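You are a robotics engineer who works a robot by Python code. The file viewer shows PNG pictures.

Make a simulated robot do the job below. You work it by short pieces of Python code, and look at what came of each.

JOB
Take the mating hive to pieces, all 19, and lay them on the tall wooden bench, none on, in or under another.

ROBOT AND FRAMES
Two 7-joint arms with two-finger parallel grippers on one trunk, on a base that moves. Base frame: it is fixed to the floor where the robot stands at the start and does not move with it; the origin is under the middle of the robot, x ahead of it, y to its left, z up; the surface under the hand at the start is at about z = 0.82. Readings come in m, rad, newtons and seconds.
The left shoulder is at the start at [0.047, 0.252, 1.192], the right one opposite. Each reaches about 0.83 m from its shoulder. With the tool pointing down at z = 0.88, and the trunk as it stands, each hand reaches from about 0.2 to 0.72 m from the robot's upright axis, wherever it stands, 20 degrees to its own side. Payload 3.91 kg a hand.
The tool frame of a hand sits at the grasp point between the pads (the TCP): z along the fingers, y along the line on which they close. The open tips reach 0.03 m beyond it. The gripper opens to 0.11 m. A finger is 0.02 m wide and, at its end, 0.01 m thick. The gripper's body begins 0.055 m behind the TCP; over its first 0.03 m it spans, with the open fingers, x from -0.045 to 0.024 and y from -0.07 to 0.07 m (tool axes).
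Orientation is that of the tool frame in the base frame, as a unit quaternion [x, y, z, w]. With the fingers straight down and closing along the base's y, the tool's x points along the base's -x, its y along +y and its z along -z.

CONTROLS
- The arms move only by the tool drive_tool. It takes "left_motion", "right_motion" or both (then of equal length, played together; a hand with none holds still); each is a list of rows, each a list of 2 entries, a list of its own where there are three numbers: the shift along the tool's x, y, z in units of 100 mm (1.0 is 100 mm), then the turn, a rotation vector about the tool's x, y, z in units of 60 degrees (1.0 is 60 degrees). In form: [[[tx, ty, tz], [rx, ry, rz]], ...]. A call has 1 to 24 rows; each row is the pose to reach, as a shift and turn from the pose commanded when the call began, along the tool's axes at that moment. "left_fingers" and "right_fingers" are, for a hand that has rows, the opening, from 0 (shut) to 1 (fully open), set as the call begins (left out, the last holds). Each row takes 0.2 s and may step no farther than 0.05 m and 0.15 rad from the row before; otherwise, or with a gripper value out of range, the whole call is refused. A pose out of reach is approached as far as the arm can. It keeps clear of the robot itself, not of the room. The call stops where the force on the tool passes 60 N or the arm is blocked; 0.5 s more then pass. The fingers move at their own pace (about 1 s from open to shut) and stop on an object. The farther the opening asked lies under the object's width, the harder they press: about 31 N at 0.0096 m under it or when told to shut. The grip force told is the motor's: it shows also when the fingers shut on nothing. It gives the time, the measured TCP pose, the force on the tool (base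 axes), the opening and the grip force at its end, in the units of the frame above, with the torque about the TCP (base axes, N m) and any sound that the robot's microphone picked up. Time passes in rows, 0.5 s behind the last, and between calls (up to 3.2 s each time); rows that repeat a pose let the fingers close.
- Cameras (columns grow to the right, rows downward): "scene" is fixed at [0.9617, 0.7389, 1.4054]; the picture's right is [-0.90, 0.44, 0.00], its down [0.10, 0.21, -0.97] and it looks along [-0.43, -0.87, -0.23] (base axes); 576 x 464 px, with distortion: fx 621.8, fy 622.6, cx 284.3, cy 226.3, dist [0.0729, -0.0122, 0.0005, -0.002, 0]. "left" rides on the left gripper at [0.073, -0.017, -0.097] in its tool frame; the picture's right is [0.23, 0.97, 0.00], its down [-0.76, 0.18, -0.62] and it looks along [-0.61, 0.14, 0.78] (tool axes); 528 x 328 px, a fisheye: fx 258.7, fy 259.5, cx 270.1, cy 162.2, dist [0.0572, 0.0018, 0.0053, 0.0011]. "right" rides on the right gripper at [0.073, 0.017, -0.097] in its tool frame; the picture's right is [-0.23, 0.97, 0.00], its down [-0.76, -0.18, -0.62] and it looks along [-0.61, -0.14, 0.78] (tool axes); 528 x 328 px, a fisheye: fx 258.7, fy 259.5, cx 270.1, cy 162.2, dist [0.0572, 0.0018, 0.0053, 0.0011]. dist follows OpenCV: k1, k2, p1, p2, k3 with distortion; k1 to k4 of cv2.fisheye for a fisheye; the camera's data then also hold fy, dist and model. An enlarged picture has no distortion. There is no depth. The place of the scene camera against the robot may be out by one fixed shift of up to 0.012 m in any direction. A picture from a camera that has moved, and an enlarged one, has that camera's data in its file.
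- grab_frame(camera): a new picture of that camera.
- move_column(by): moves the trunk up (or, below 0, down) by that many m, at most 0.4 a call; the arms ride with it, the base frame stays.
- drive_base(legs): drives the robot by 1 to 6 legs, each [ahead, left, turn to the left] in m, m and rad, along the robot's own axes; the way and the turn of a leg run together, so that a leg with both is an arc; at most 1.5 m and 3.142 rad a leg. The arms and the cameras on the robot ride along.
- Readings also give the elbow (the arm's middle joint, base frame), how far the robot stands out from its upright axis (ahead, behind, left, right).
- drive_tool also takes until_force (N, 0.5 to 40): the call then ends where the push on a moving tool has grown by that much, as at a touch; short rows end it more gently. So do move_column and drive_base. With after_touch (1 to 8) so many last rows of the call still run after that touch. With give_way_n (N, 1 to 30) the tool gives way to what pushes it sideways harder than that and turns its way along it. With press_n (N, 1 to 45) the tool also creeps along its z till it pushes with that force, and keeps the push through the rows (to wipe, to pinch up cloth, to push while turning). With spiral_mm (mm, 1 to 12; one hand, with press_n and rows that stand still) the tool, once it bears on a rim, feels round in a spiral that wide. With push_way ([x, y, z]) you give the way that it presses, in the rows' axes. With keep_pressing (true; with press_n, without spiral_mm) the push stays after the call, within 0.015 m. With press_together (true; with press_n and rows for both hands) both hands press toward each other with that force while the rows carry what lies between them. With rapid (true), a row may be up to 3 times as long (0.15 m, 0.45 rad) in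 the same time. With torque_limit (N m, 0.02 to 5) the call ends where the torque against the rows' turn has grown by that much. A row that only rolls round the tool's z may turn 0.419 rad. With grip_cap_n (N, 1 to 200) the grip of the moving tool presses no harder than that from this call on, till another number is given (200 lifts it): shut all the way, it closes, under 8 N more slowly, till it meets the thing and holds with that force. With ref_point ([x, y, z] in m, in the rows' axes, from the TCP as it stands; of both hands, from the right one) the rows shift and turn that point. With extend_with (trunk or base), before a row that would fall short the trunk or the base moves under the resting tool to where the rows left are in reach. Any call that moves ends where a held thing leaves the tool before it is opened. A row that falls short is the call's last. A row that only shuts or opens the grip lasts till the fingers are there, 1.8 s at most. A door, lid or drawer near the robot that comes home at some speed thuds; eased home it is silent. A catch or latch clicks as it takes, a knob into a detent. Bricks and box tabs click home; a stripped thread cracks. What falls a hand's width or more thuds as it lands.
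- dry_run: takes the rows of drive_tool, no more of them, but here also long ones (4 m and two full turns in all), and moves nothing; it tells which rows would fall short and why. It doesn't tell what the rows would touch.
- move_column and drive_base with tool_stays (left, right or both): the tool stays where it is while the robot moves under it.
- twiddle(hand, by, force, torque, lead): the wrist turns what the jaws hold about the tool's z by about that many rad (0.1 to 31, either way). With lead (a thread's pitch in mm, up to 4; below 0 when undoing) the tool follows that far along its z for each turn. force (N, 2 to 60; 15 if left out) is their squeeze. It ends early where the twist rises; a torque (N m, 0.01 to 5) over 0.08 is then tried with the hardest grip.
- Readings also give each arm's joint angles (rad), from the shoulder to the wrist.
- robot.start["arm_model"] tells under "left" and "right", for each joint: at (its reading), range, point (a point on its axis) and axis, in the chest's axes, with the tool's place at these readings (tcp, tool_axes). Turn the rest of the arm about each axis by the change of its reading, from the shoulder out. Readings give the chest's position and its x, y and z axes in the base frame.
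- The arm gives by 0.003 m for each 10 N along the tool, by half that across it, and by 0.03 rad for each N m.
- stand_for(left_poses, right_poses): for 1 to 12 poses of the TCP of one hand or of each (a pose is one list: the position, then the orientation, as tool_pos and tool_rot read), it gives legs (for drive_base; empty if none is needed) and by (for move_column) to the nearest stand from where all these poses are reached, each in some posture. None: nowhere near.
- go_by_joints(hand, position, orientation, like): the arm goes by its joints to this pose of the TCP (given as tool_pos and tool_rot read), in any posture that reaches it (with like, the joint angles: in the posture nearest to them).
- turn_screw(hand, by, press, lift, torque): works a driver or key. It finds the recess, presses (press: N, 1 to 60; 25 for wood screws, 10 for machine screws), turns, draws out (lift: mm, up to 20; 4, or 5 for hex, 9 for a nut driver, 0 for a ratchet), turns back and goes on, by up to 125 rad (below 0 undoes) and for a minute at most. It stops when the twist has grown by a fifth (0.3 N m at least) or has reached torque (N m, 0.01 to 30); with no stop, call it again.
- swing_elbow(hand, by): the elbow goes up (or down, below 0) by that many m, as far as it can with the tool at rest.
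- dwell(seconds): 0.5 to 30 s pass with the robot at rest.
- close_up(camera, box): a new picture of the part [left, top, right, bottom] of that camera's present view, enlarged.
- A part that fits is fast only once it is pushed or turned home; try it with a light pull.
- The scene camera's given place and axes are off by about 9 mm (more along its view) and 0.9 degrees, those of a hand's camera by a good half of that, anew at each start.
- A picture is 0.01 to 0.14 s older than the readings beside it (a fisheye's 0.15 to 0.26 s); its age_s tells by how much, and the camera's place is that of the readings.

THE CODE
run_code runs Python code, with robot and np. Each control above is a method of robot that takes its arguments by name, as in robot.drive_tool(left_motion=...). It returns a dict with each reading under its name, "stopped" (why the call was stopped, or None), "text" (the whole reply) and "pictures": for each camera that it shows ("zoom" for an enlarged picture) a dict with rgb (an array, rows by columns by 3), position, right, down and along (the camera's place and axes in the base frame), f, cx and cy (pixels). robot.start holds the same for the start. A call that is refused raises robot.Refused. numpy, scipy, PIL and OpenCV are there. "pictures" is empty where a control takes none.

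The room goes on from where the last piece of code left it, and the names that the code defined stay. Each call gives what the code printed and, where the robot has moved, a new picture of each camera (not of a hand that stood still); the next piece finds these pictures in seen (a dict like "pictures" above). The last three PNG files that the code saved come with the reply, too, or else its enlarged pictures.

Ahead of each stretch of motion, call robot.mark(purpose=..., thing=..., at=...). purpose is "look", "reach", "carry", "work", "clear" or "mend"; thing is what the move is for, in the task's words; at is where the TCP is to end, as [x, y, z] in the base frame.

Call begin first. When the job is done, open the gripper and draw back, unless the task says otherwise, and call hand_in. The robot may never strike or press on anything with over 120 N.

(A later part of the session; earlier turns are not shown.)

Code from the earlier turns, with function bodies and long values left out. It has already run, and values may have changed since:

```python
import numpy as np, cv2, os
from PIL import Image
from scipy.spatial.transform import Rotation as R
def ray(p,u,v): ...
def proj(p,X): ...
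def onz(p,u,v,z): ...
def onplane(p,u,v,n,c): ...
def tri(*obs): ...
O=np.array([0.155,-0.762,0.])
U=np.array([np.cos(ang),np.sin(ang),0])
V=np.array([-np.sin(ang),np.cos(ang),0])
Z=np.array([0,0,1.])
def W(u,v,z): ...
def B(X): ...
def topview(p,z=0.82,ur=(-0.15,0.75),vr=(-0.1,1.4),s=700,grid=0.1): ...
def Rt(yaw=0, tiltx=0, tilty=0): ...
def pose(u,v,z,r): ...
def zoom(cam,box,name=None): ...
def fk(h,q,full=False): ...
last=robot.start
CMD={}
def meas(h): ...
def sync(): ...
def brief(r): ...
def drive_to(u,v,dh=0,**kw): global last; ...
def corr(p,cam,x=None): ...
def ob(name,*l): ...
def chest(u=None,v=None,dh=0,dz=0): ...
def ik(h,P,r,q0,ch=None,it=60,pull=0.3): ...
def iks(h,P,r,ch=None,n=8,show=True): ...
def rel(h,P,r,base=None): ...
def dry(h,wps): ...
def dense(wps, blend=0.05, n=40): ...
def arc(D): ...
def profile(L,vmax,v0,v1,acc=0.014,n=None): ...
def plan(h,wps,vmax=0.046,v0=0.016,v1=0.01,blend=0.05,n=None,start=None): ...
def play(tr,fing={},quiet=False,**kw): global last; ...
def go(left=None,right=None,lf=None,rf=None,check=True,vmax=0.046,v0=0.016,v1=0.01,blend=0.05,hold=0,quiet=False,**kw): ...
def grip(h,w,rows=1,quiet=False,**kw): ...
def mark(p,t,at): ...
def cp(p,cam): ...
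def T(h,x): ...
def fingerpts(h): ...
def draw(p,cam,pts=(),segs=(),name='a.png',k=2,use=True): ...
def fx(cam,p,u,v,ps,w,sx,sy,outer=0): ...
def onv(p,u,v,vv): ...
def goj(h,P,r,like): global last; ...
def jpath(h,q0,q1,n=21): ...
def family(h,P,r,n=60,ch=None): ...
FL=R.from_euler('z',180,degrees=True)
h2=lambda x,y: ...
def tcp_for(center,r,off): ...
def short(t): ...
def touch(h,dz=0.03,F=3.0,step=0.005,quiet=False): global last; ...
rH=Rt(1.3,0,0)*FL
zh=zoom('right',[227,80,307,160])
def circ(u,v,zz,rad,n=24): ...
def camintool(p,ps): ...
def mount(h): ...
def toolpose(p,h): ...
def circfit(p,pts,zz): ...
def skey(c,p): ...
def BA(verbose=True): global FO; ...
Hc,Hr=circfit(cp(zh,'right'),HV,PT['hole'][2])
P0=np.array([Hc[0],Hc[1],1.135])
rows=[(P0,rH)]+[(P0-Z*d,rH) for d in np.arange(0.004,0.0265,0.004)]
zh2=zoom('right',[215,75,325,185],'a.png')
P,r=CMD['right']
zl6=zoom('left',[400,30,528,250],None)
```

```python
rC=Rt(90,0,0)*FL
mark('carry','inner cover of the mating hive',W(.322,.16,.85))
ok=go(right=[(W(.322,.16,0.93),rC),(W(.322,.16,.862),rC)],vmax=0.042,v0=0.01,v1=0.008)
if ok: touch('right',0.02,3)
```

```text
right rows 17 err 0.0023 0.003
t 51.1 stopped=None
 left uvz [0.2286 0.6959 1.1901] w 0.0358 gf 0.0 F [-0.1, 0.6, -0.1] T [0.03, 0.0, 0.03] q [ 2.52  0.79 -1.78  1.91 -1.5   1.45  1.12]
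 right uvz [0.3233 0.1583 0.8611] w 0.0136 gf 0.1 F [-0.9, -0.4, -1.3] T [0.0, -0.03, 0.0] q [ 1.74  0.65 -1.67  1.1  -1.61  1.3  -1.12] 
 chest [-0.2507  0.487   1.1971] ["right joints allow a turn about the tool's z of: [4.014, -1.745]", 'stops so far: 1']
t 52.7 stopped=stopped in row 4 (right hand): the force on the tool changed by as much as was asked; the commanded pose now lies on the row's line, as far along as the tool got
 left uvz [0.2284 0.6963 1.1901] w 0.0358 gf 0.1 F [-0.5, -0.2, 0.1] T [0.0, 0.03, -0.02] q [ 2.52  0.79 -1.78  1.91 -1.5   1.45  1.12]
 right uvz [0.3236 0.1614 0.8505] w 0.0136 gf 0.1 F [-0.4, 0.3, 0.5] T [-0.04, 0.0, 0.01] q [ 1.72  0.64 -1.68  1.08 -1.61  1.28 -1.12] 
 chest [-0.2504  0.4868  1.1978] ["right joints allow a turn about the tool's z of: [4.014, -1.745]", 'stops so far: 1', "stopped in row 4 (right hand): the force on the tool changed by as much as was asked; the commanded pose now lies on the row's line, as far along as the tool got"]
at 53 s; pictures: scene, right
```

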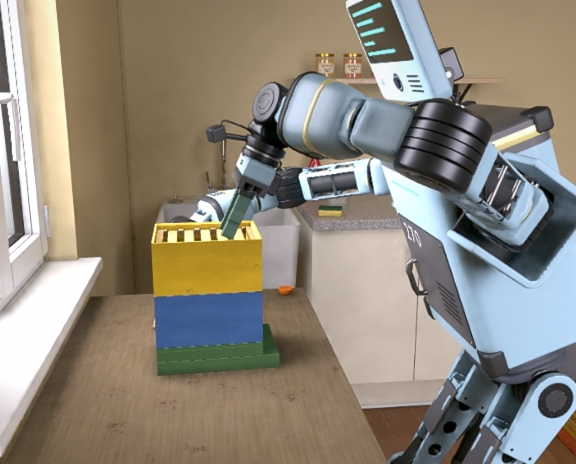

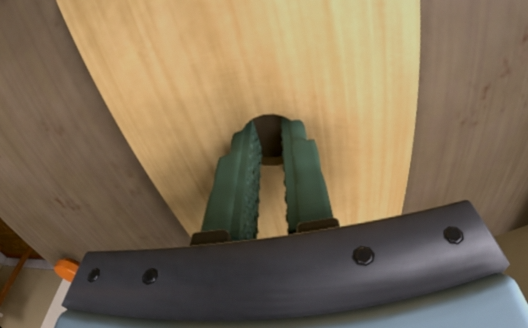

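```python
SG={'left':-1,'right':1};YAW=1.2
def Rf(h,lean,yaw=None): return Rt((YAW if yaw is None else yaw)+SG[h]*90,0,-lean)*FL
def Rlay(h,lean,phi,yaw=0): return R.from_euler('z',yaw,degrees=True)*R.from_rotvec(-np.radians(phi)*V)*Rf(h,lean,0)
for h,spots,fs,pre in (('left',[(.44,.61),(.44,.80),(.44,.99),(.325,.61),(.325,.99),(.21,.61),(.21,.8)],(.2695,.3375),[]),('right',[(.44,.085),(.44,.265)],(.3375,),[(W(.32,.16,1.12),rC)])):
  for lean in (0,15,25):
    for fu in fs:
        print(h,'lean',lean,'pick',fu,short(dry(h,pre+[(W(fu,.41,1.15),Rf(h,lean)),(W(fu,.41,1.10),Rf(h,lean)),(W(fu,.41,1.215),Rf(h,lean))])))
    for u,v in spots:
        fu=.2695
        w=pre+[(W(fu,.41,1.15),Rf(h,lean)),(W(fu,.41,1.2),Rf(h,lean)),(W(.3,.41-SG[h]*.2,1.19),Rlay(h,lean,10)),(W(u,v,1.0),Rlay(h,lean,45)),(W(u+.008,v,.89),Rlay(h,lean,53))]
        print('     lay',u,v,short(dry(h,w)))
```

```text
left lean 0 pick 0.2695 row 3 (row 3: the arm would meet the robot's body; short by 0.058 m and 0.0 rad; no clear posture reaches the last pose from here;
left lean 0 pick 0.3375 row 1, 2, 3 (row 1: the arm would meet the robot's body; short by 0.041 m and 0.209 rad; no clear posture reaches the last pose fr
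     lay 0.44 0.61 row 2 (row 2: the arm would meet the robot's body; short by 0.042 m and 0.0 rad; another posture of the arm reaches the last pose;
     lay 0.44 0.8 row 2 (row 2: the arm would meet the robot's body; short by 0.042 m and 0.0 rad; another posture of the arm reaches the last pose;
     lay 0.44 0.99 row 2 (row 2: the arm would meet the robot's body; short by 0.042 m and 0.0 rad; another posture of the arm reaches the last pose;
     lay 0.325 0.61 row 2 (row 2: the arm would meet the robot's body; short by 0.042 m and 0.0 rad; another posture of the arm reaches the last pose;
     lay 0.325 0.99 row 2 (row 2: the arm would meet the robot's body; short by 0.042 m and 0.0 rad; another posture of the arm reaches the last pose;
     lay 0.21 0.61 row 2 (row 2: the arm would meet the robot's body; short by 0.042 m and 0.0 rad; another posture of the arm reaches the last pose;
     lay 0.21 0.8 row 2, 5 (row 2: the arm would meet the robot's body; short by 0.042 m and 0.0 rad; another posture of the arm reaches the last po
left lean 15 pick 0.2695 OK
left lean 15 pick 0.3375 row 1, 2, 3 (row 1: the arm would meet the robot's body; short by 0.012 m and 0.052 rad; no clear posture reaches the last pose fr
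     lay 0.44 0.61 OK
     lay 0.44 0.8 OK
     lay 0.44 0.99 OK
     lay 0.325 0.61 OK
     lay 0.325 0.99 OK
     lay 0.21 0.61 row 5 (row 5: joint 5 at its end (1 is at the shoulder); short by 0.038 m and 0.052 rad; another posture of the arm reaches the la
     lay 0.21 0.8 OK
left lean 25 pick 0.2695 OK
left lean 25 pick 0.3375 row 3 (row 3: the arm would meet the robot's body; short by 0.038 m and 0.0 rad; no clear posture reaches the last pose from here;
     lay 0.44 0.61 OK
     lay 0.44 0.8 OK
     lay 0.44 0.99 row 5 (row 5: the arm is stretched; short by 0.083 m and 0.122 rad; the last pose is in reach with the trunk moved by -0.05 m; wit
     lay 0.325 0.61 OK
     lay 0.325 0.99 OK
     lay 0.21 0.61 OK
     lay 0.21 0.8 OK
right lean 0 pick 0.3375 OK
     lay 0.44 0.085 OK
     lay 0.44 0.265 OK
right lean 15 pick 0.3375 OK
     lay 0.44 0.085 OK
     lay 0.44 0.265 OK
right lean 25 pick 0.3375 OK
     lay 0.44 0.085 OK
     lay 0.44 0.265 OK
at 62 s; pictures: scene
```

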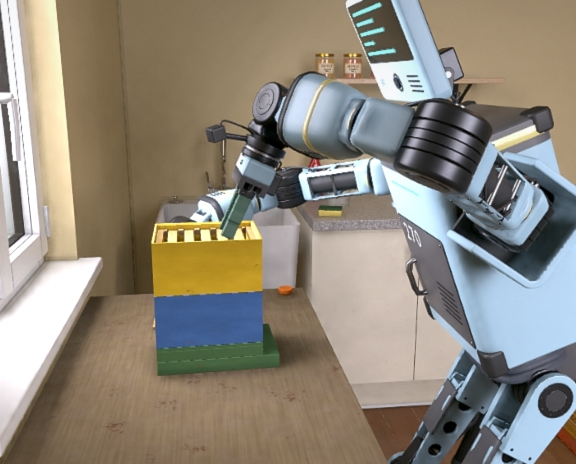

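```python
YAW=1.3;LEAN={'left':18,'right':8}
def grasp_tcp(h,u,ztop,v=None,dz=0.0):
    v=0.4096+(u-0.27)*0.023 if v is None else v
    r=Rf(h,LEAN[h]);return W(u,v,ztop-0.005+dz)-0.0205*r.apply([0,0,1]),r
mark('clear','inner cover of the mating hive',W(.322,.16,.9))
P,r=CMD['right'];play({'right':[(P,r),(P+0.002*Z,r),(P+0.014*Z,r),(P+0.035*Z,r)]},{'right':0.002},quiet=True)
zcov=robot.grab_frame(camera='right')['pictures']['right']
Pg,rg=grasp_tcp('left',.2695,1.084)
mark('reach','frame of the mating hive',Pg)
go(left=[(Pg+0.075*Z+0.07*V,Rf('left',18,YAW+10)),(Pg+0.03*Z,rg)],right=[(W(.315,.16,1.15),Rf('right',8))],lf=0.024,rf=0.024)
zf=zoom('left',[170,20,370,220]);Image.fromarray(topview(cp(zf,'left'),z=1.084,ur=(0.17,0.37),vr=(0.32,0.50),s=4500,grid=0.01)).save('a.png')
draw(zf,'left',fingerpts('left'),name='b.png');Image.fromarray(zcov['rgb']).save('c.png')
```

```text
left rows 15 err 0.0037 0.003
right rows 15 err 0.0044 0.008
t 67.7 stopped=None
 left uvz [0.2691 0.4125 1.1299] w 0.0237 gf 0.1 F [0.5, 0.1, -0.4] T [-0.01, 0.0, 0.02] q [ 2.17  0.04 -1.56  1.09 -1.24  1.42 -0.48]
 right uvz [0.3107 0.16   1.1492] w 0.0240 gf 0.0 F [0.0, -0.4, -0.5] T [-0.03, -0.04, 0.02] q [ 2.16  0.72 -1.49  1.14 -1.39  1.78 -1.12] 
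 chest [-0.251   0.4863  1.1976] ["left joints allow a turn about the tool's z of: [2.443, -3.665]", "right joints allow a turn about the tool's z of: [4.189, -1.745]", 'stops so far: 1']
at 68 s; pictures: scene, right, left, a.png, b.png, c.png
```

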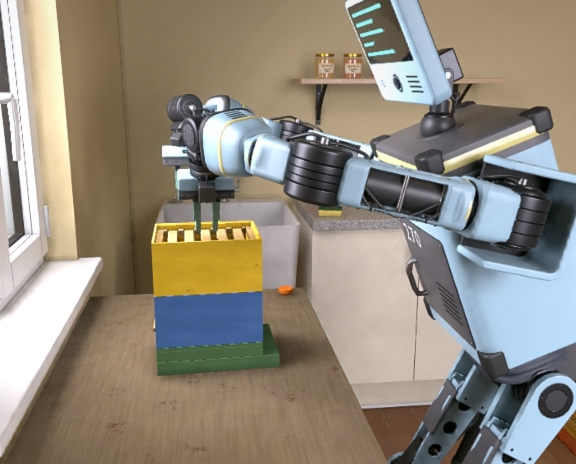

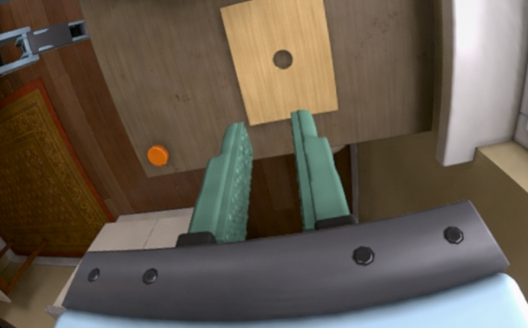

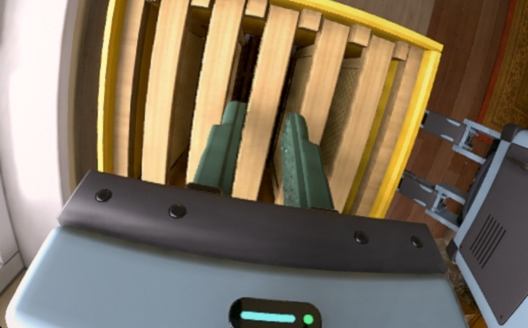

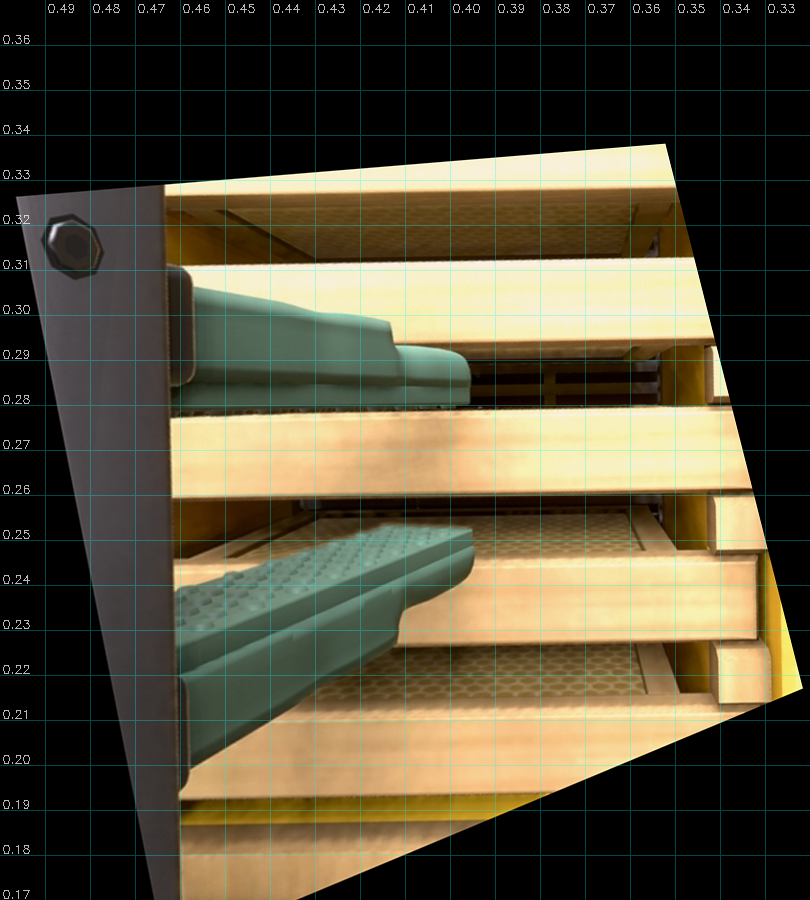

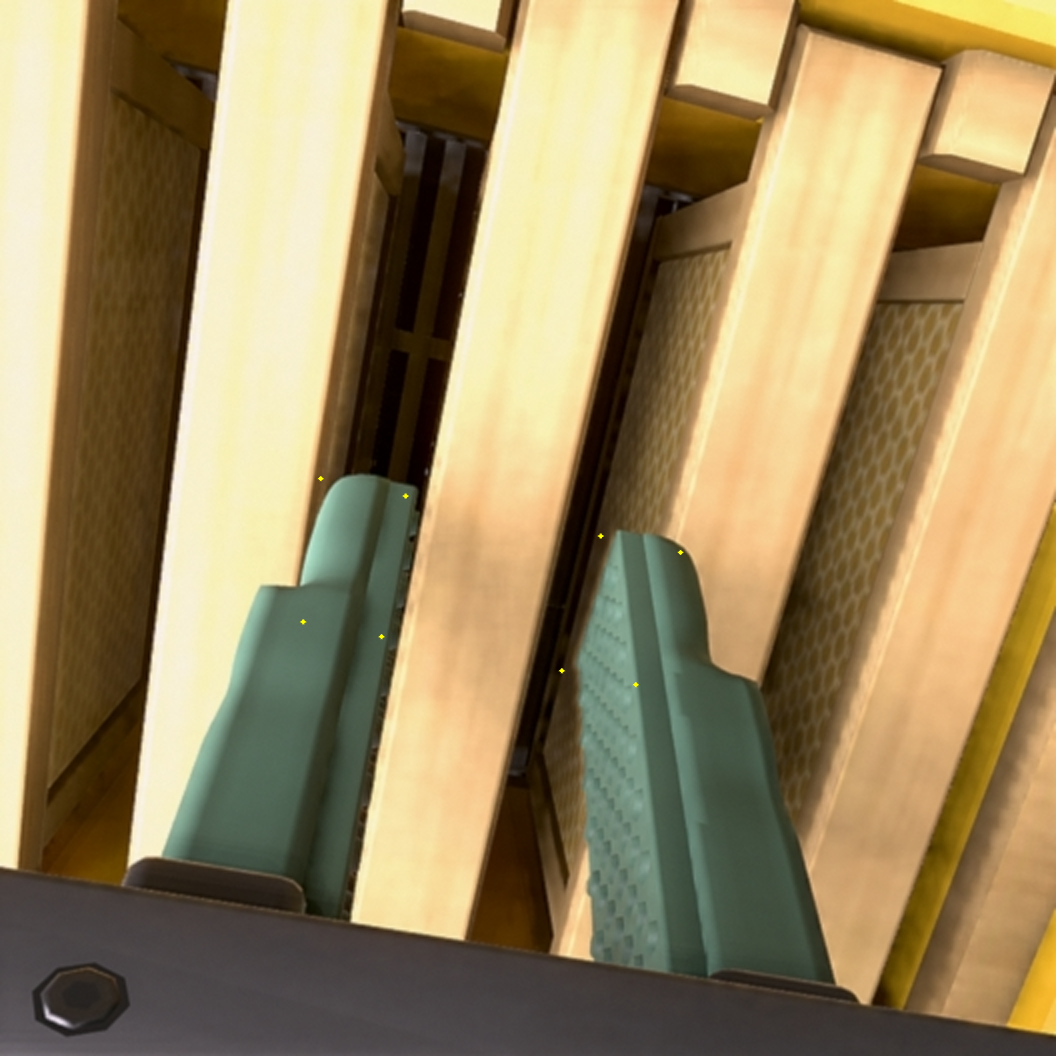

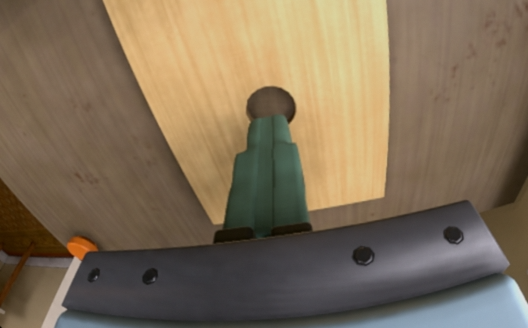

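```python
def barprof(p,h,zt,vr,ur=(0.16,0.38)):
    q=cp(p,h);us=np.arange(ur[0],ur[1],0.0002);vs=np.linspace(vr[0],vr[1],15)
    uu,vv=np.meshgrid(us,vs,indexing='ij');uu=uu-(vv-0.41)*0.0227
    X=O+uu[...,None]*U+vv[...,None]*V+zt*Z;px=proj(q,X.reshape(-1,3)).astype(np.float32).reshape(*uu.shape,2)
    g=cv2.remap(p['rgb'].astype(np.float32).mean(2),px[...,0],px[...,1],cv2.INTER_LINEAR).mean(1)
    return us,g
def edges(us,g,u0,win=0.016):
    d=np.gradient(cv2.GaussianBlur(g.reshape(-1,1),(1,5),1).ravel());m=np.abs(us-u0)<win
    idx=[i for i in np.where(m)[0][1:-1] if abs(d[i])>3 and abs(d[i])>=abs(d[i-1]) and abs(d[i])>abs(d[i+1])]
    return [(round(float(us[i]),4),int(d[i])) for i in idx]
tp=toolpose(zf,'left');print('tool',B(tp[0]),'tip',B(tp[0]+tp[1].apply([0,0,.03])),'yaw',np.degrees(np.arctan2(tp[1].apply([0,1,0])@V,tp[1].apply([0,1,0])@U)),'cmd',B(CMD['left'][0]))
for vr in ((.35,.365),(.375,.39)):
    us,g=barprof(zf,'left',1.084,vr);print(vr,edges(us,g,.2695,0.09))
zs9=zoom('scene',[180,205,235,250]);draw(zs9,'scene',[tp[0]+tp[1].apply([0,y,.03]) for y in (-.012,.012,-.022,.022)],[(W(.2603,.41,1.084),W(.2785,.41,1.084))],name='a.png')
```

```text
tool [0.2675 0.4113 1.1283] tip [0.2678 0.402  1.0998] yaw -178.62463436638217 cmd [0.2694 0.4159 1.1285]
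(0.35, 0.365) [(0.1984, 6), (0.1994, 6), (0.202, 7), (0.2096, 4), (0.212, -12), (0.2144, -5), (0.2178, -3), (0.2232, -3), (0.2266, 27), (0.243, 3), (0.2452, -14), (0.2464, -6), (0.2474, -4), (0.2488, -4), (0.2518, -3), (0.255, -4), (0.2592, 18), (0.26, 29), (0.2784, -45), (0.2814, 4), (0.284, -6), (0.2864, 5), (0.2896, 3), (0.2916, 5), (0.2936, 33), (0.3116, -52), (0.3272, 30), (0.3322, -3), (0.3364, -45)]
(0.375, 0.39) [(0.1886, 4), (0.1896, 3), (0.1924, 3), (0.1936, 21), (0.2098, 4), (0.2122, -13), (0.2144, -4), (0.2162, -4), (0.2172, 3), (0.2178, -3), (0.2194, -4), (0.2208, -3), (0.222, -3), (0.2234, -4), (0.2246, -4), (0.2266, 23), (0.2432, 4), (0.2452, -15), (0.2506, -3), (0.2512, -3), (0.255, -10), (0.2568, -4), (0.2594, 19), (0.2602, 26), (0.2786, -50), (0.2816, 3), (0.2842, -4), (0.2888, -3), (0.2898, 11), (0.2914, 6), (0.2936, 30), (0.3118, -55), (0.3128, 7), (0.3272, 28), (0.335, -45)]
at 68 s; pictures: a.png
```

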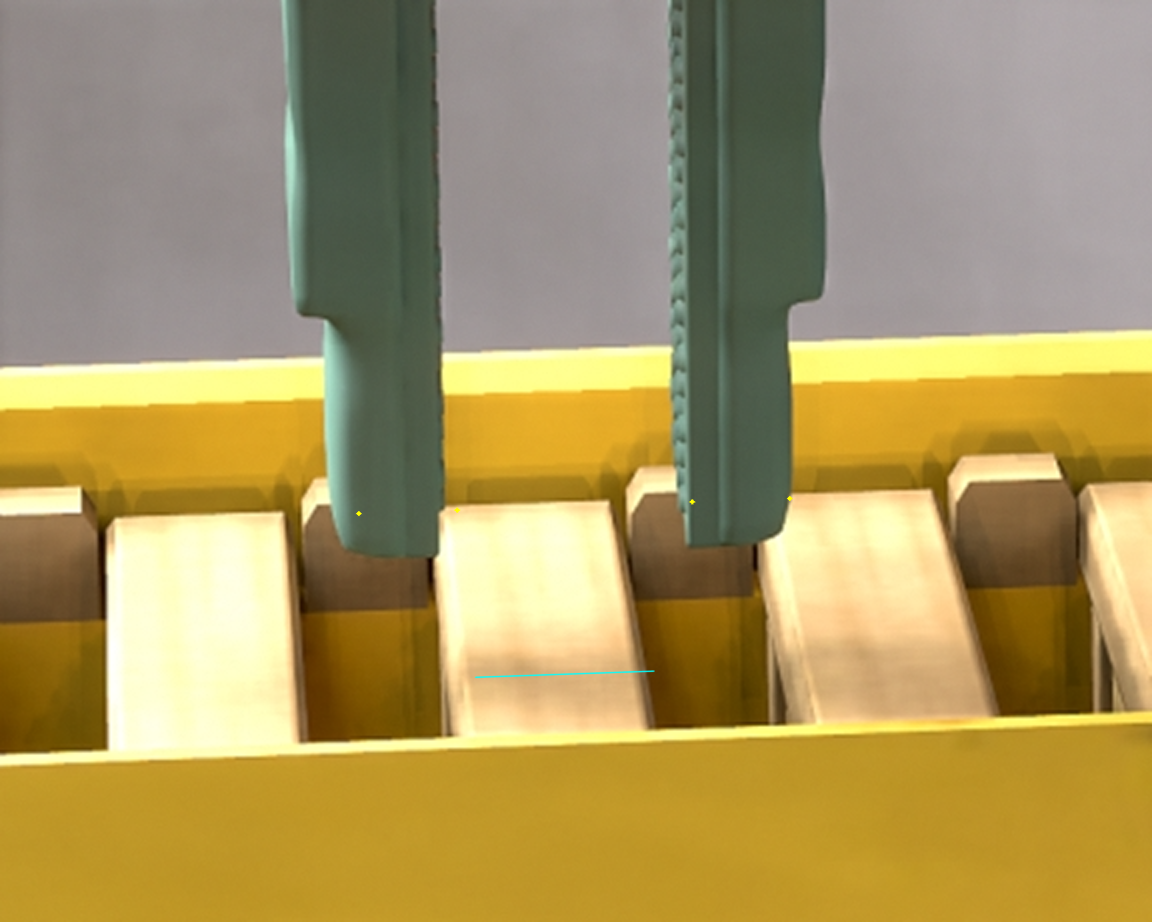

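```python
def insert(h,pic,u,ztop,v=None,w=None,dz=0.0):
    CMD[h]=toolpose(pic,h);Pg,rg=grasp_tcp(h,u,ztop,v,dz)
    d0=CMD[h][0][2]-Pg[2]
    ds=[d for d in (0.035,0.027,0.022,0.017,0.012,0.007,0.003,0) if d<d0-0.003]
    mark('reach','frame of the mating hive',Pg)
    return play({h:[(Pg+Z*d,rg) for d in ds]},{h:w} if w else {},until_force=4)
if insert('left',zf,.2693,1.084,.41): grip('left',0)
zs10=zoom('scene',[180,205,235,250],'a.png')
```

```text
left rows 6 err 0.0022 0.006
t 69.6 stopped=None
 left uvz [0.27   0.418  1.0996] w 0.0237 gf 0.1 F [-0.9, -0.7, 0.0] T [0.02, -0.01, 0.0] q [ 2.12  0.07 -1.58  1.14 -1.26  1.37 -0.48]
 right uvz [0.3108 0.1595 1.1491] w 0.0240 gf 0.1 F [-0.5, -0.6, -0.6] T [0.01, 0.03, -0.02] q [ 2.16  0.72 -1.48  1.14 -1.38  1.78 -1.13] 
 chest [-0.251   0.4863  1.1976] ["left joints allow a turn about the tool's z of: [2.443, -3.84]", 'stops so far: 1']
left rows 1 err 0.0025 0.010
t 70.1 stopped=None
 left uvz [0.2703 0.4181 1.0998] w 0.0189 gf 31.1 F [1.0, -1.0, 0.3] T [-0.02, 0.01, 0.01] q [ 2.12  0.07 -1.57  1.13 -1.26  1.38 -0.49]
 right uvz [0.3108 0.16   1.1492] w 0.0240 gf 0.0 F [0.2, 0.0, -0.6] T [0.0, 0.0, -0.01] q [ 2.16  0.72 -1.48  1.14 -1.38  1.78 -1.13] 
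 chest [-0.251   0.4864  1.1976] ["left joints allow a turn about the tool's z of: [2.443, -3.84]", 'stops so far: 1']
at 70 s; pictures: scene, left, a.png
```

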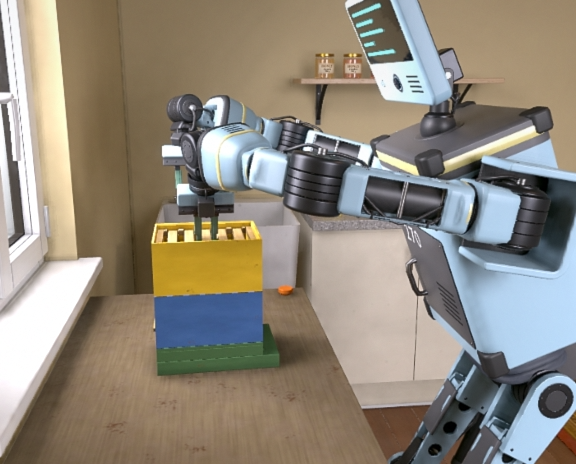

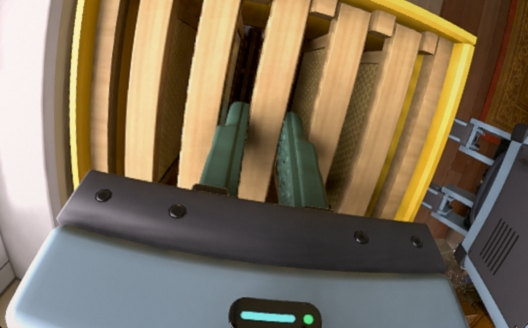

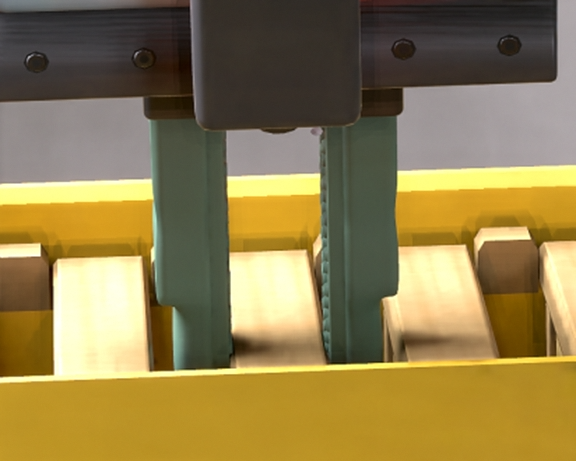

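```python
P,r=CMD['left'];mark('carry','frame of the mating hive',W(.44,.61,.89))
go(left=[(P+0.118*Z,r)],vmax=0.03,v0=0.006,v1=0.014)
zs11=zoom('scene',[150,130,270,260],'a.png');Image.fromarray(robot.grab_frame(camera='right')['pictures']['right']['rgb']).save('b.png')
zfl=zoom('left',[150,0,390,240],'c.png')
```

```text
left rows 6 err 0.0042 0.010
t 71.9 stopped=None
 left uvz [0.2711 0.4193 1.2186] w 0.0189 gf 31.0 F [-0.5, 0.0, -1.1] T [-0.01, 0.01, -0.01] q [ 2.31 -0.02 -1.51  0.89 -1.13  1.58 -0.57]
 right uvz [0.3109 0.1598 1.1495] w 0.0240 gf 0.1 F [0.3, 0.1, 0.1] T [0.0, -0.02, 0.02] q [ 2.17  0.72 -1.49  1.13 -1.38  1.79 -1.13] 
 chest [-0.2486  0.4879  1.1943] ["left joints allow a turn about the tool's z of: [2.443, -3.84]", 'stops so far: 1']
at 72 s; pictures: scene, left, a.png, b.png, c.png
```

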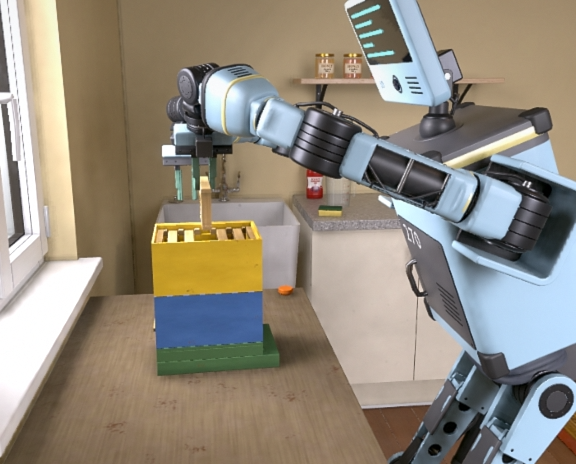

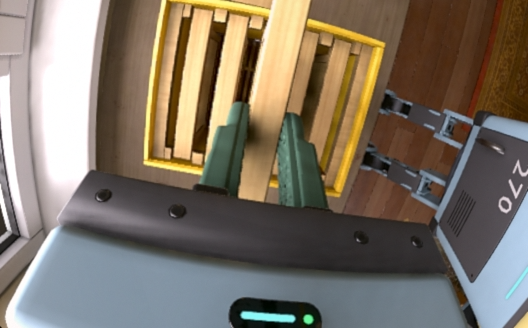

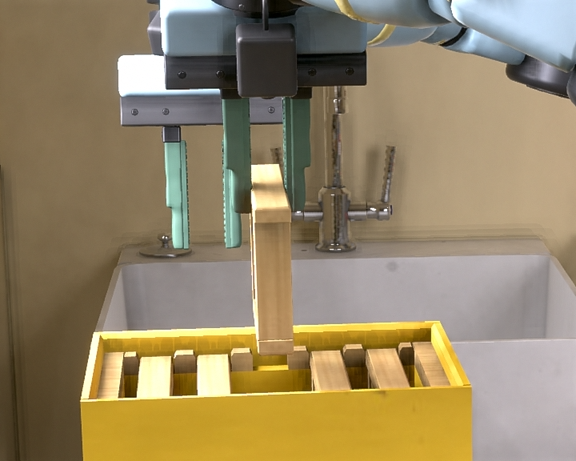

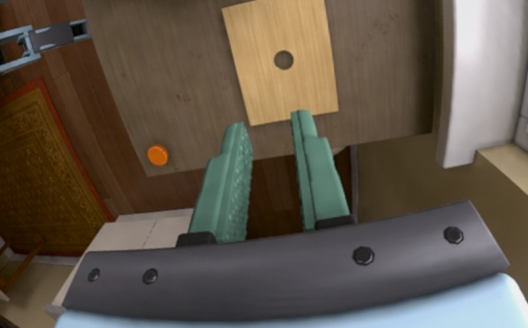

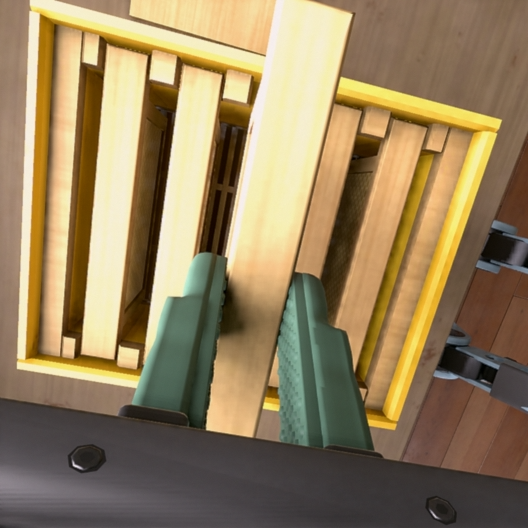

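```python
c=cp(zs11,'scene');tp=toolpose(zfl,'left');print(B(tp[0]),'top',onv(c,274,208,.49),'bottom',onv(c,276,353,.47))
q=cp(zfl,'left');print('bar end',B(onz(q,352,12,tp[0][2]-.0145)))
FH=0.088;PHI=53
def lay_pose(h,up,v,zb=0.82,phi=PHI,yaw=0):
    # TCP pose with the frame's lower bottom edge at (up,v,zb)
    r0=Rf(h,LEAN[h],0);rot=R.from_euler('z',yaw,degrees=True)*R.from_rotvec(-np.radians(phi)*V)
    off=(FH-0.005)*Z+0.0095*U-0.0205*r0.apply([0,0,1])
    return W(up,v,zb)+rot.apply(off),rot*r0
def carry_wps(h,up,v,yaw=0):
    P,r=CMD[h];b=B(P);side=-SG[h]
    v1=0.41+side*max(0.2,min(abs(v-0.41)*0.6,0.3))
    return [(W(b[0]+0.02,v1,b[2]-0.002),Rlay(h,LEAN[h],14,yaw*.3),0.06),lay_pose(h,up-0.035,v,0.925,48,yaw)+(0.06,),lay_pose(h,up,v,0.831,PHI,yaw)]
wp=carry_wps('left',.53,.635)
mark('carry','frame of the mating hive',lay_pose('left',.53,.635)[0])
ok=go(left=wp,v0=0.014,v1=0.008)
zs12=zoom('scene',[0,270,220,420],'a.png')
```

```text
[0.2704 0.4172 1.2191] top [0.2682 0.49   1.202 ] bottom [0.2694 0.47   1.116 ]
bar end [0.2633 0.3345 1.2046]
left rows 15 err 0.0020 0.009
t 75.5 stopped=None
 left uvz [0.4533 0.6425 0.8988] w 0.0189 gf 31.0 F [0.5, 0.3, -0.8] T [-0.01, 0.01, 0.01] q [ 1.67  0.48 -1.69  1.13 -2.34  0.39 -0.55]
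 right uvz [0.311  0.1599 1.1492] w 0.0240 gf 0.0 F [-0.1, -1.1, 0.3] T [0.03, -0.01, 0.04] q [ 2.15  0.72 -1.49  1.13 -1.38  1.78 -1.14] 
 chest [-0.2514  0.4871  1.1976] ["left joints allow a turn about the tool's z of: [3.491, -4.712]", 'stops so far: 1']
at 75 s; pictures: scene, left, a.png
```

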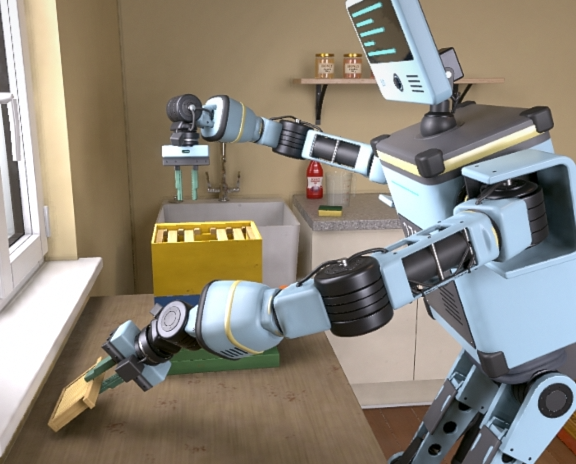

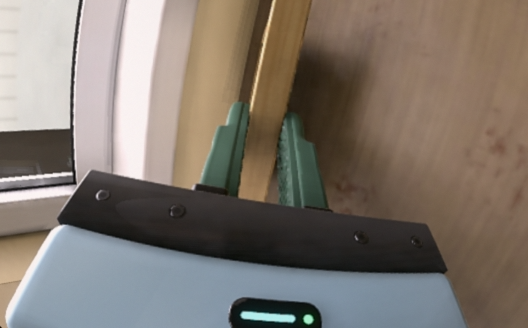

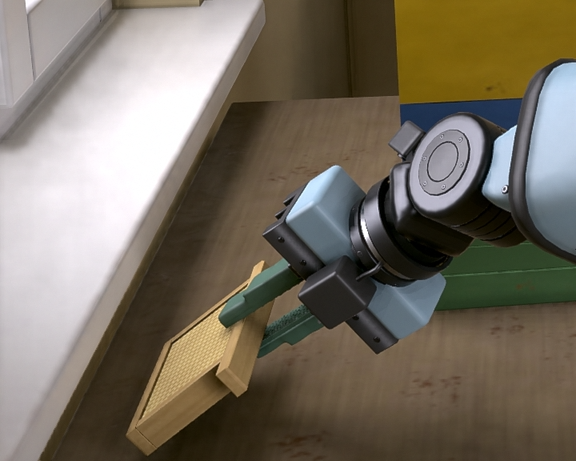

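```python
t=touch('left',0.02,3,step=0.004)
tp=meas('left');Pl,_=lay_pose('left',.53,.635);print('touch offset',B(tp[0])-B(Pl))
if t:
    P,r=CMD['left']
    play({'left':[(P,r)]*3},{'left':0.095})
zs13=zoom('scene',[20,330,170,450],'a.png')
```

```text
t 76.9 stopped=stopped in row 5 (left hand): the force on the tool changed by as much as was asked; the commanded pose now lies on the row's line, as far along as the tool got
 left uvz [0.4547 0.6423 0.8908] w 0.0189 gf 31.8 F [-0.9, -0.5, -0.5] T [-0.01, -0.03, -0.01] q [ 1.65  0.47 -1.68  1.11 -2.37  0.38 -0.54]
 right uvz [0.3109 0.1599 1.1491] w 0.0240 gf 0.1 F [-0.7, 0.3, 0.2] T [-0.02, -0.01, 0.02] q [ 2.15  0.72 -1.49  1.13 -1.38  1.78 -1.14] 
 chest [-0.2515  0.4872  1.1976] ["left joints allow a turn about the tool's z of: [3.491, -4.887]", 'stops so far: 1', "stopped in row 5 (left hand): the force on the tool changed by as much as was asked; the commanded pose now lies on the row's line, as far along as the tool got"]
touch offset [0.0009 0.0009 0.0015]
left rows 3 err 0.0012 0.009
t 78.2 stopped=None
 left uvz [0.4543 0.6419 0.8897] w 0.0943 gf 0.1 F [-1.0, 0.2, -0.2] T [-0.01, 0.01, 0.01] q [ 1.65  0.47 -1.68  1.11 -2.35  0.38 -0.55]
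 right uvz [0.311  0.1599 1.1492] w 0.0240 gf 0.0 F [0.7, -0.4, -1.0] T [0.04, 0.01, 0.0] q [ 2.15  0.72 -1.49  1.13 -1.38  1.78 -1.14] 
 chest [-0.2514  0.4872  1.1976] ["left joints allow a turn about the tool's z of: [3.491, -4.887]", 'stops so far: 1']
at 78 s; pictures: scene, left, a.png
```

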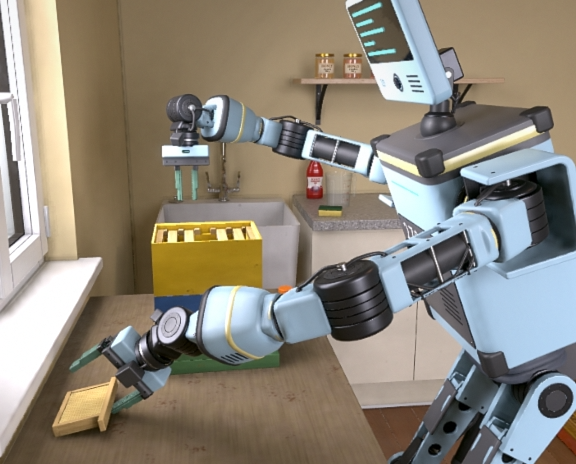

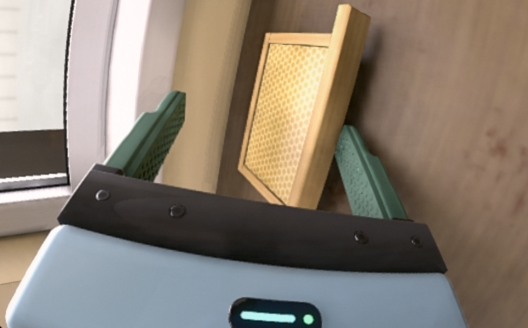

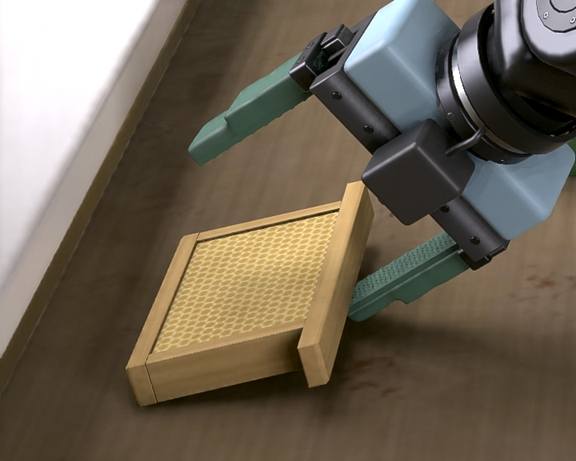

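```python
def slide_out(h,pre=0,w=None,yaw=0):
    P,r=CMD[h];Ub=R.from_euler('z',yaw,degrees=True).apply(U)
    mark('clear','frame of the mating hive',P-0.036*Ub+0.02*Z)
    rows=[(P,r)]*pre+[(P-a*Ub+b*Z,r) for a,b in ((.004,-.0005),(.009,-.001),(.015,-.001),(.024,.004),(.036,.02))]
    return play({h:rows},{h:w} if w else {},quiet=True)
def to_hover(h,u,ztop,w=0.024,other=None,**kw):
    Pg,rg=grasp_tcp(h,u,ztop);b=B(CMD[h][0]);side=-SG[h]
    mark('reach','frame of the mating hive',Pg)
    v1=0.41+side*max(0.19,min(abs(b[1]-0.41)*0.6,0.3))
    wp=[(W((b[0]+u)/2-0.03,v1,ztop+0.06),Rlay(h,LEAN[h],14),0.07),(Pg+0.075*Z+side*0.02*V,rg,0.035),(Pg+0.03*Z,rg)]
    return go(**{h:wp,h[0]+'f':w},**(other or {}),**kw)
def look_bar(h,u,ztop,name='a.png'):
    p=zoom(h,[170,20,370,220]);tp=toolpose(p,h);side=SG[h]
    print('tip',B(tp[0]+tp[1].apply([0,0,.03])))
    for a,b in ((.02,.035),(.045,.06)):
        us,g=barprof(p,h,ztop,sorted((.41+side*a,.41+side*b)));print([e for e in edges(us,g,u,0.028) if abs(e[1])>5])
    Image.fromarray(topview(cp(p,h),z=ztop,ur=(u-.05,u+.05),vr=(0.32,0.50),s=5000,grid=0.01)).save(name)
    return p
ok=slide_out('left');brief(last)
zs14=zoom('scene',[20,330,170,450],'b.png')
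if ok: ok=to_hover('left',.2359,1.084)
zf=look_bar('left',.2359,1.084)
```

```text
t 79.7 stopped=None
 left uvz [0.4166 0.6419 0.9081] w 0.0942 gf 0.0 F [0.7, 0.5, 0.6] T [-0.05, 0.0, 0.02] q [ 1.62  0.58 -1.6   1.36 -2.52  0.52 -0.43]
 right uvz [0.3109 0.1599 1.1492] w 0.0240 gf 0.0 F [0.7, 0.6, 0.6] T [0.02, 0.01, 0.0] q [ 2.15  0.72 -1.49  1.13 -1.38  1.78 -1.14] 
 chest [-0.2515  0.4872  1.1976] ["left joints allow a turn about the tool's z of: [3.491, -4.712]", 'stops so far: 1']
left rows 13 err 0.0051 0.007
t 82.7 stopped=None
 left uvz [0.2376 0.4115 1.1255] w 0.0237 gf 0.0 F [0.6, 0.8, 0.0] T [0.02, -0.03, 0.01] q [ 2.13  0.1  -1.48  1.26 -1.3   1.44 -0.35]
 right uvz [0.3109 0.1599 1.1493] w 0.0240 gf 0.0 F [1.4, 0.3, 0.9] T [-0.01, -0.01, -0.01] q [ 2.17  0.72 -1.49  1.13 -1.38  1.79 -1.13] 
 chest [-0.2499  0.4865  1.1949] ["left joints allow a turn about the tool's z of: [2.618, -3.491]", 'stops so far: 1']
tip [0.2376 0.4023 1.0973]
[(0.2128, -15), (0.2236, -8), (0.2266, 19), (0.2274, 27), (0.2462, -20), (0.247, 6), (0.249, -42), (0.2512, 44), (0.2538, -45), (0.256, 40), (0.2586, -36), (0.2608, 29), (0.2634, -28)]
[(0.2126, -14), (0.2264, 18), (0.2272, 30), (0.2456, -19), (0.2488, -29), (0.251, 30), (0.2536, -31), (0.2558, 25), (0.2584, -23), (0.2606, 21), (0.2632, -19)]
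at 83 s; pictures: scene, left, b.png, a.png
```

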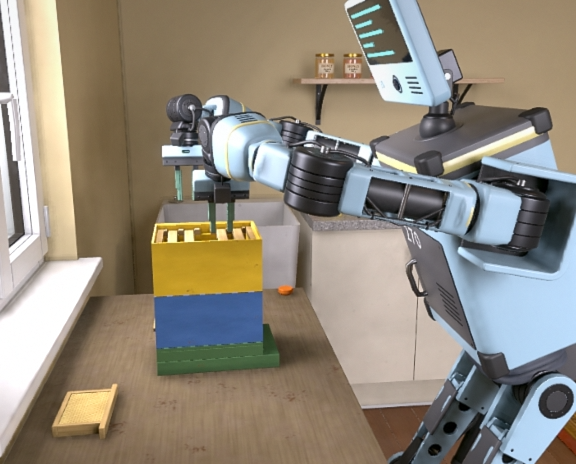

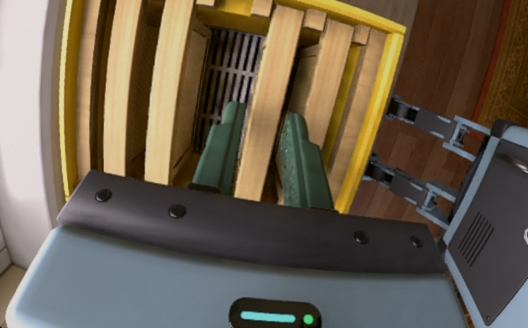

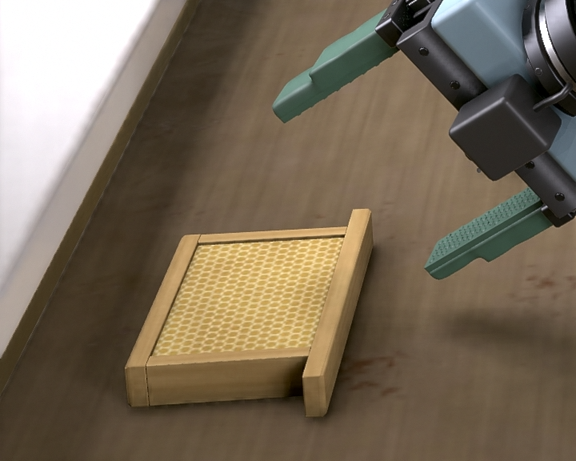

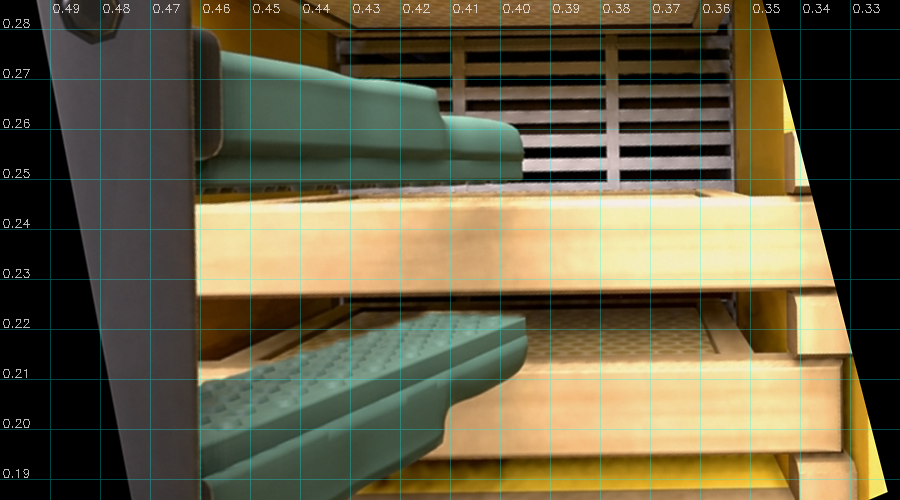

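```python
def lift_carry(h,up,v,lift=0.124,yaw=0,wps=None):
    P,r=CMD[h];top=(P+lift*Z,r);keep=CMD[h];CMD[h]=top
    wp=wps or carry_wps(h,up,v,yaw);CMD[h]=keep
    mark('carry','frame of the mating hive',lay_pose(h,up,v,yaw=yaw)[0])
    tr=plan(h,[top+(0.014,)]+wp,v0=0.006,v1=0.007)
    idx=np.unique(np.linspace(0,len(tr)-1,min(len(tr),24)).round().astype(int))
    t=robot.dry_run(**{h+'_motion':[rel(h,*tr[i]) for i in idx]})['text']
    if 'every row' not in t: print('NOT MOVED',t);return False
    return play({h:tr},quiet=True)
def lay_down(h,up,v,yaw=0):
    if not touch(h,0.024,3,step=0.004,quiet=True): print('no touch');brief(last);return False
    d=B(meas(h)[0])-B(lay_pose(h,up,v,yaw=yaw)[0]);print('touch offset',d,'w',last[h+'_width'])
    if abs(d[2])>0.006: brief(last);return False
    return slide_out(h,pre=4,w=0.096,yaw=yaw)
def cycle(h,pic,u,ztop,up,v,yaw=0,w=None,lift=0.124):
    if not insert(h,pic,u,ztop,w=w): return False
    grip(h,0,quiet=True);print('grip',last[h+'_width'],last[h+'_ft_force'])
    if not 0.016<last[h+'_width']<0.021: return False
    return lift_carry(h,up,v,lift,yaw) and lay_down(h,up,v,yaw)
ok=cycle('left',zf,.2363,1.084,.53,.815)
print(ok)
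if ok:
    ok=to_hover('left',.2030,1.084,w=0.0225)
    zf=look_bar('left',.203,1.084)
    zs15=zoom('scene',[210,205,270,250],'b.png')
```

```text
left rows 6 err 0.0020 0.007
t 84.4 stopped=None
 left uvz [0.2367 0.4159 1.1003] w 0.0237 gf 0.1 F [-0.8, -0.3, 0.0] T [0.03, 0.0, 0.03] q [ 2.11  0.12 -1.53  1.31 -1.31  1.38 -0.35]
 right uvz [0.3109 0.1599 1.1493] w 0.0240 gf 0.1 F [0.1, 0.7, 0.3] T [0.02, 0.0, 0.01] q [ 2.17  0.72 -1.49  1.13 -1.38  1.79 -1.13] 
 chest [-0.2497  0.4867  1.1944] ["left joints allow a turn about the tool's z of: [2.618, -4.014]", 'stops so far: 1']
grip 0.0189 [-0.2, -0.1, 1.0]
touch offset [-0.0001  0.0016 -0.0012] w 0.0189
True
left rows 16 err 0.0034 0.009
t 97.6 stopped=None
 left uvz [0.2051 0.4164 1.1302] w 0.0228 gf 0.0 F [0.9, 0.2, -0.2] T [-0.02, 0.04, 0.0] q [ 2.11  0.14 -1.43  1.42 -1.35  1.46 -0.24]
 right uvz [0.311  0.1599 1.1493] w 0.0240 gf 0.0 F [-0.2, -0.2, 0.4] T [-0.02, -0.02, -0.02] q [ 2.16  0.72 -1.49  1.13 -1.38  1.79 -1.13] 
 chest [-0.2503  0.4873  1.1949] ["left joints allow a turn about the tool's z of: [2.793, -3.316]", 'stops so far: 1']
tip [0.2046 0.405  1.1014]
[(0.1816, -8), (0.1824, -9), (0.1838, 13), (0.1866, -8), (0.1918, 15), (0.1926, 27), (0.2118, -20), (0.2128, -14), (0.2134, 30), (0.2158, -50), (0.218, 51), (0.2206, -52), (0.223, 51), (0.2256, -42), (0.2278, 51), (0.2304, -45)]
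[(0.1814, -9), (0.1836, 13), (0.1862, -7), (0.1916, 14), (0.1924, 29), (0.2108, -12), (0.2116, -13), (0.2126, -11), (0.2132, 20), (0.2156, -35), (0.218, 36), (0.2204, -36), (0.2228, 40), (0.2254, -33), (0.2276, 39), (0.2302, -33)]
at 98 s; pictures: scene, left, a.png, b.png
```

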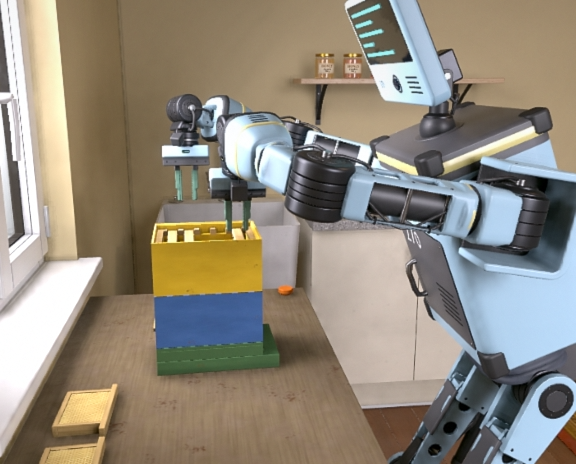

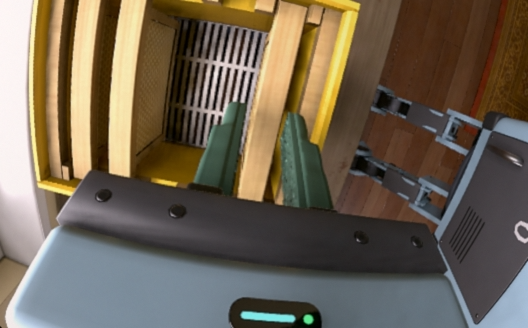

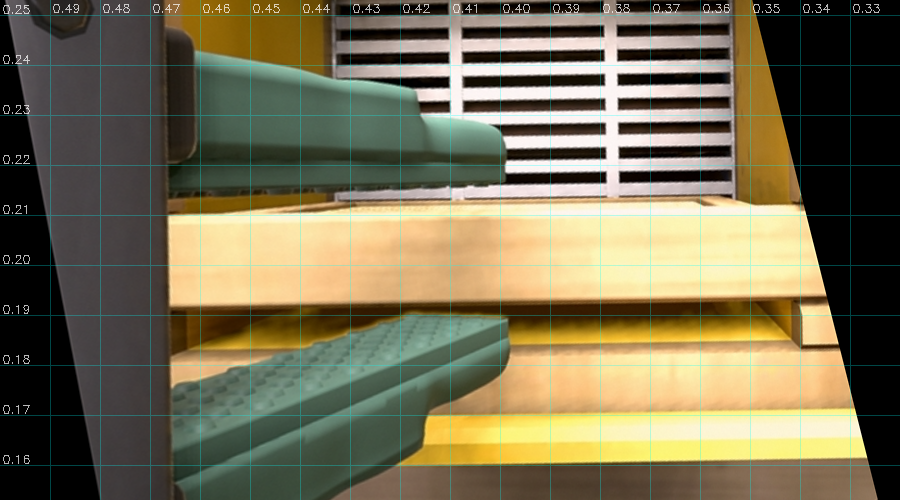

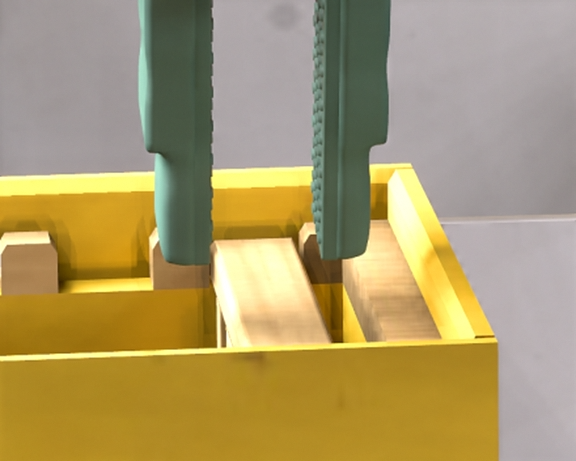

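```python
ok=insert('left',zf,.2030,1.084,dz=0.001)
zs15=zoom('scene',[210,205,270,250],'b.png')
```

```text
left rows 7 err 0.0190 0.005
t 98.9 stopped=stopped in row 4 (left hand): the force on the tool changed by as much as was asked; the commanded pose now lies on the row's line, as far along as the tool got
 left uvz [0.2012 0.4141 1.1184] w 0.0228 gf 0.0 F [0.1, -0.8, 0.7] T [0.0, 0.02, 0.02] q [ 2.09  0.15 -1.44  1.45 -1.36  1.44 -0.22]
 right uvz [0.3108 0.16   1.1492] w 0.0240 gf 0.0 F [-0.1, 0.0, 0.5] T [0.02, -0.01, -0.02] q [ 2.16  0.72 -1.49  1.13 -1.38  1.79 -1.13] 
 chest [-0.2503  0.4874  1.1948] ["left joints allow a turn about the tool's z of: [2.793, -3.316]", 'stops so far: 1', "stopped in row 4 (left hand): the force on the tool changed by as much as was asked; the commanded pose now lies on the row's line, as far along as the tool got"]
at 99 s; pictures: scene, left, b.png
```

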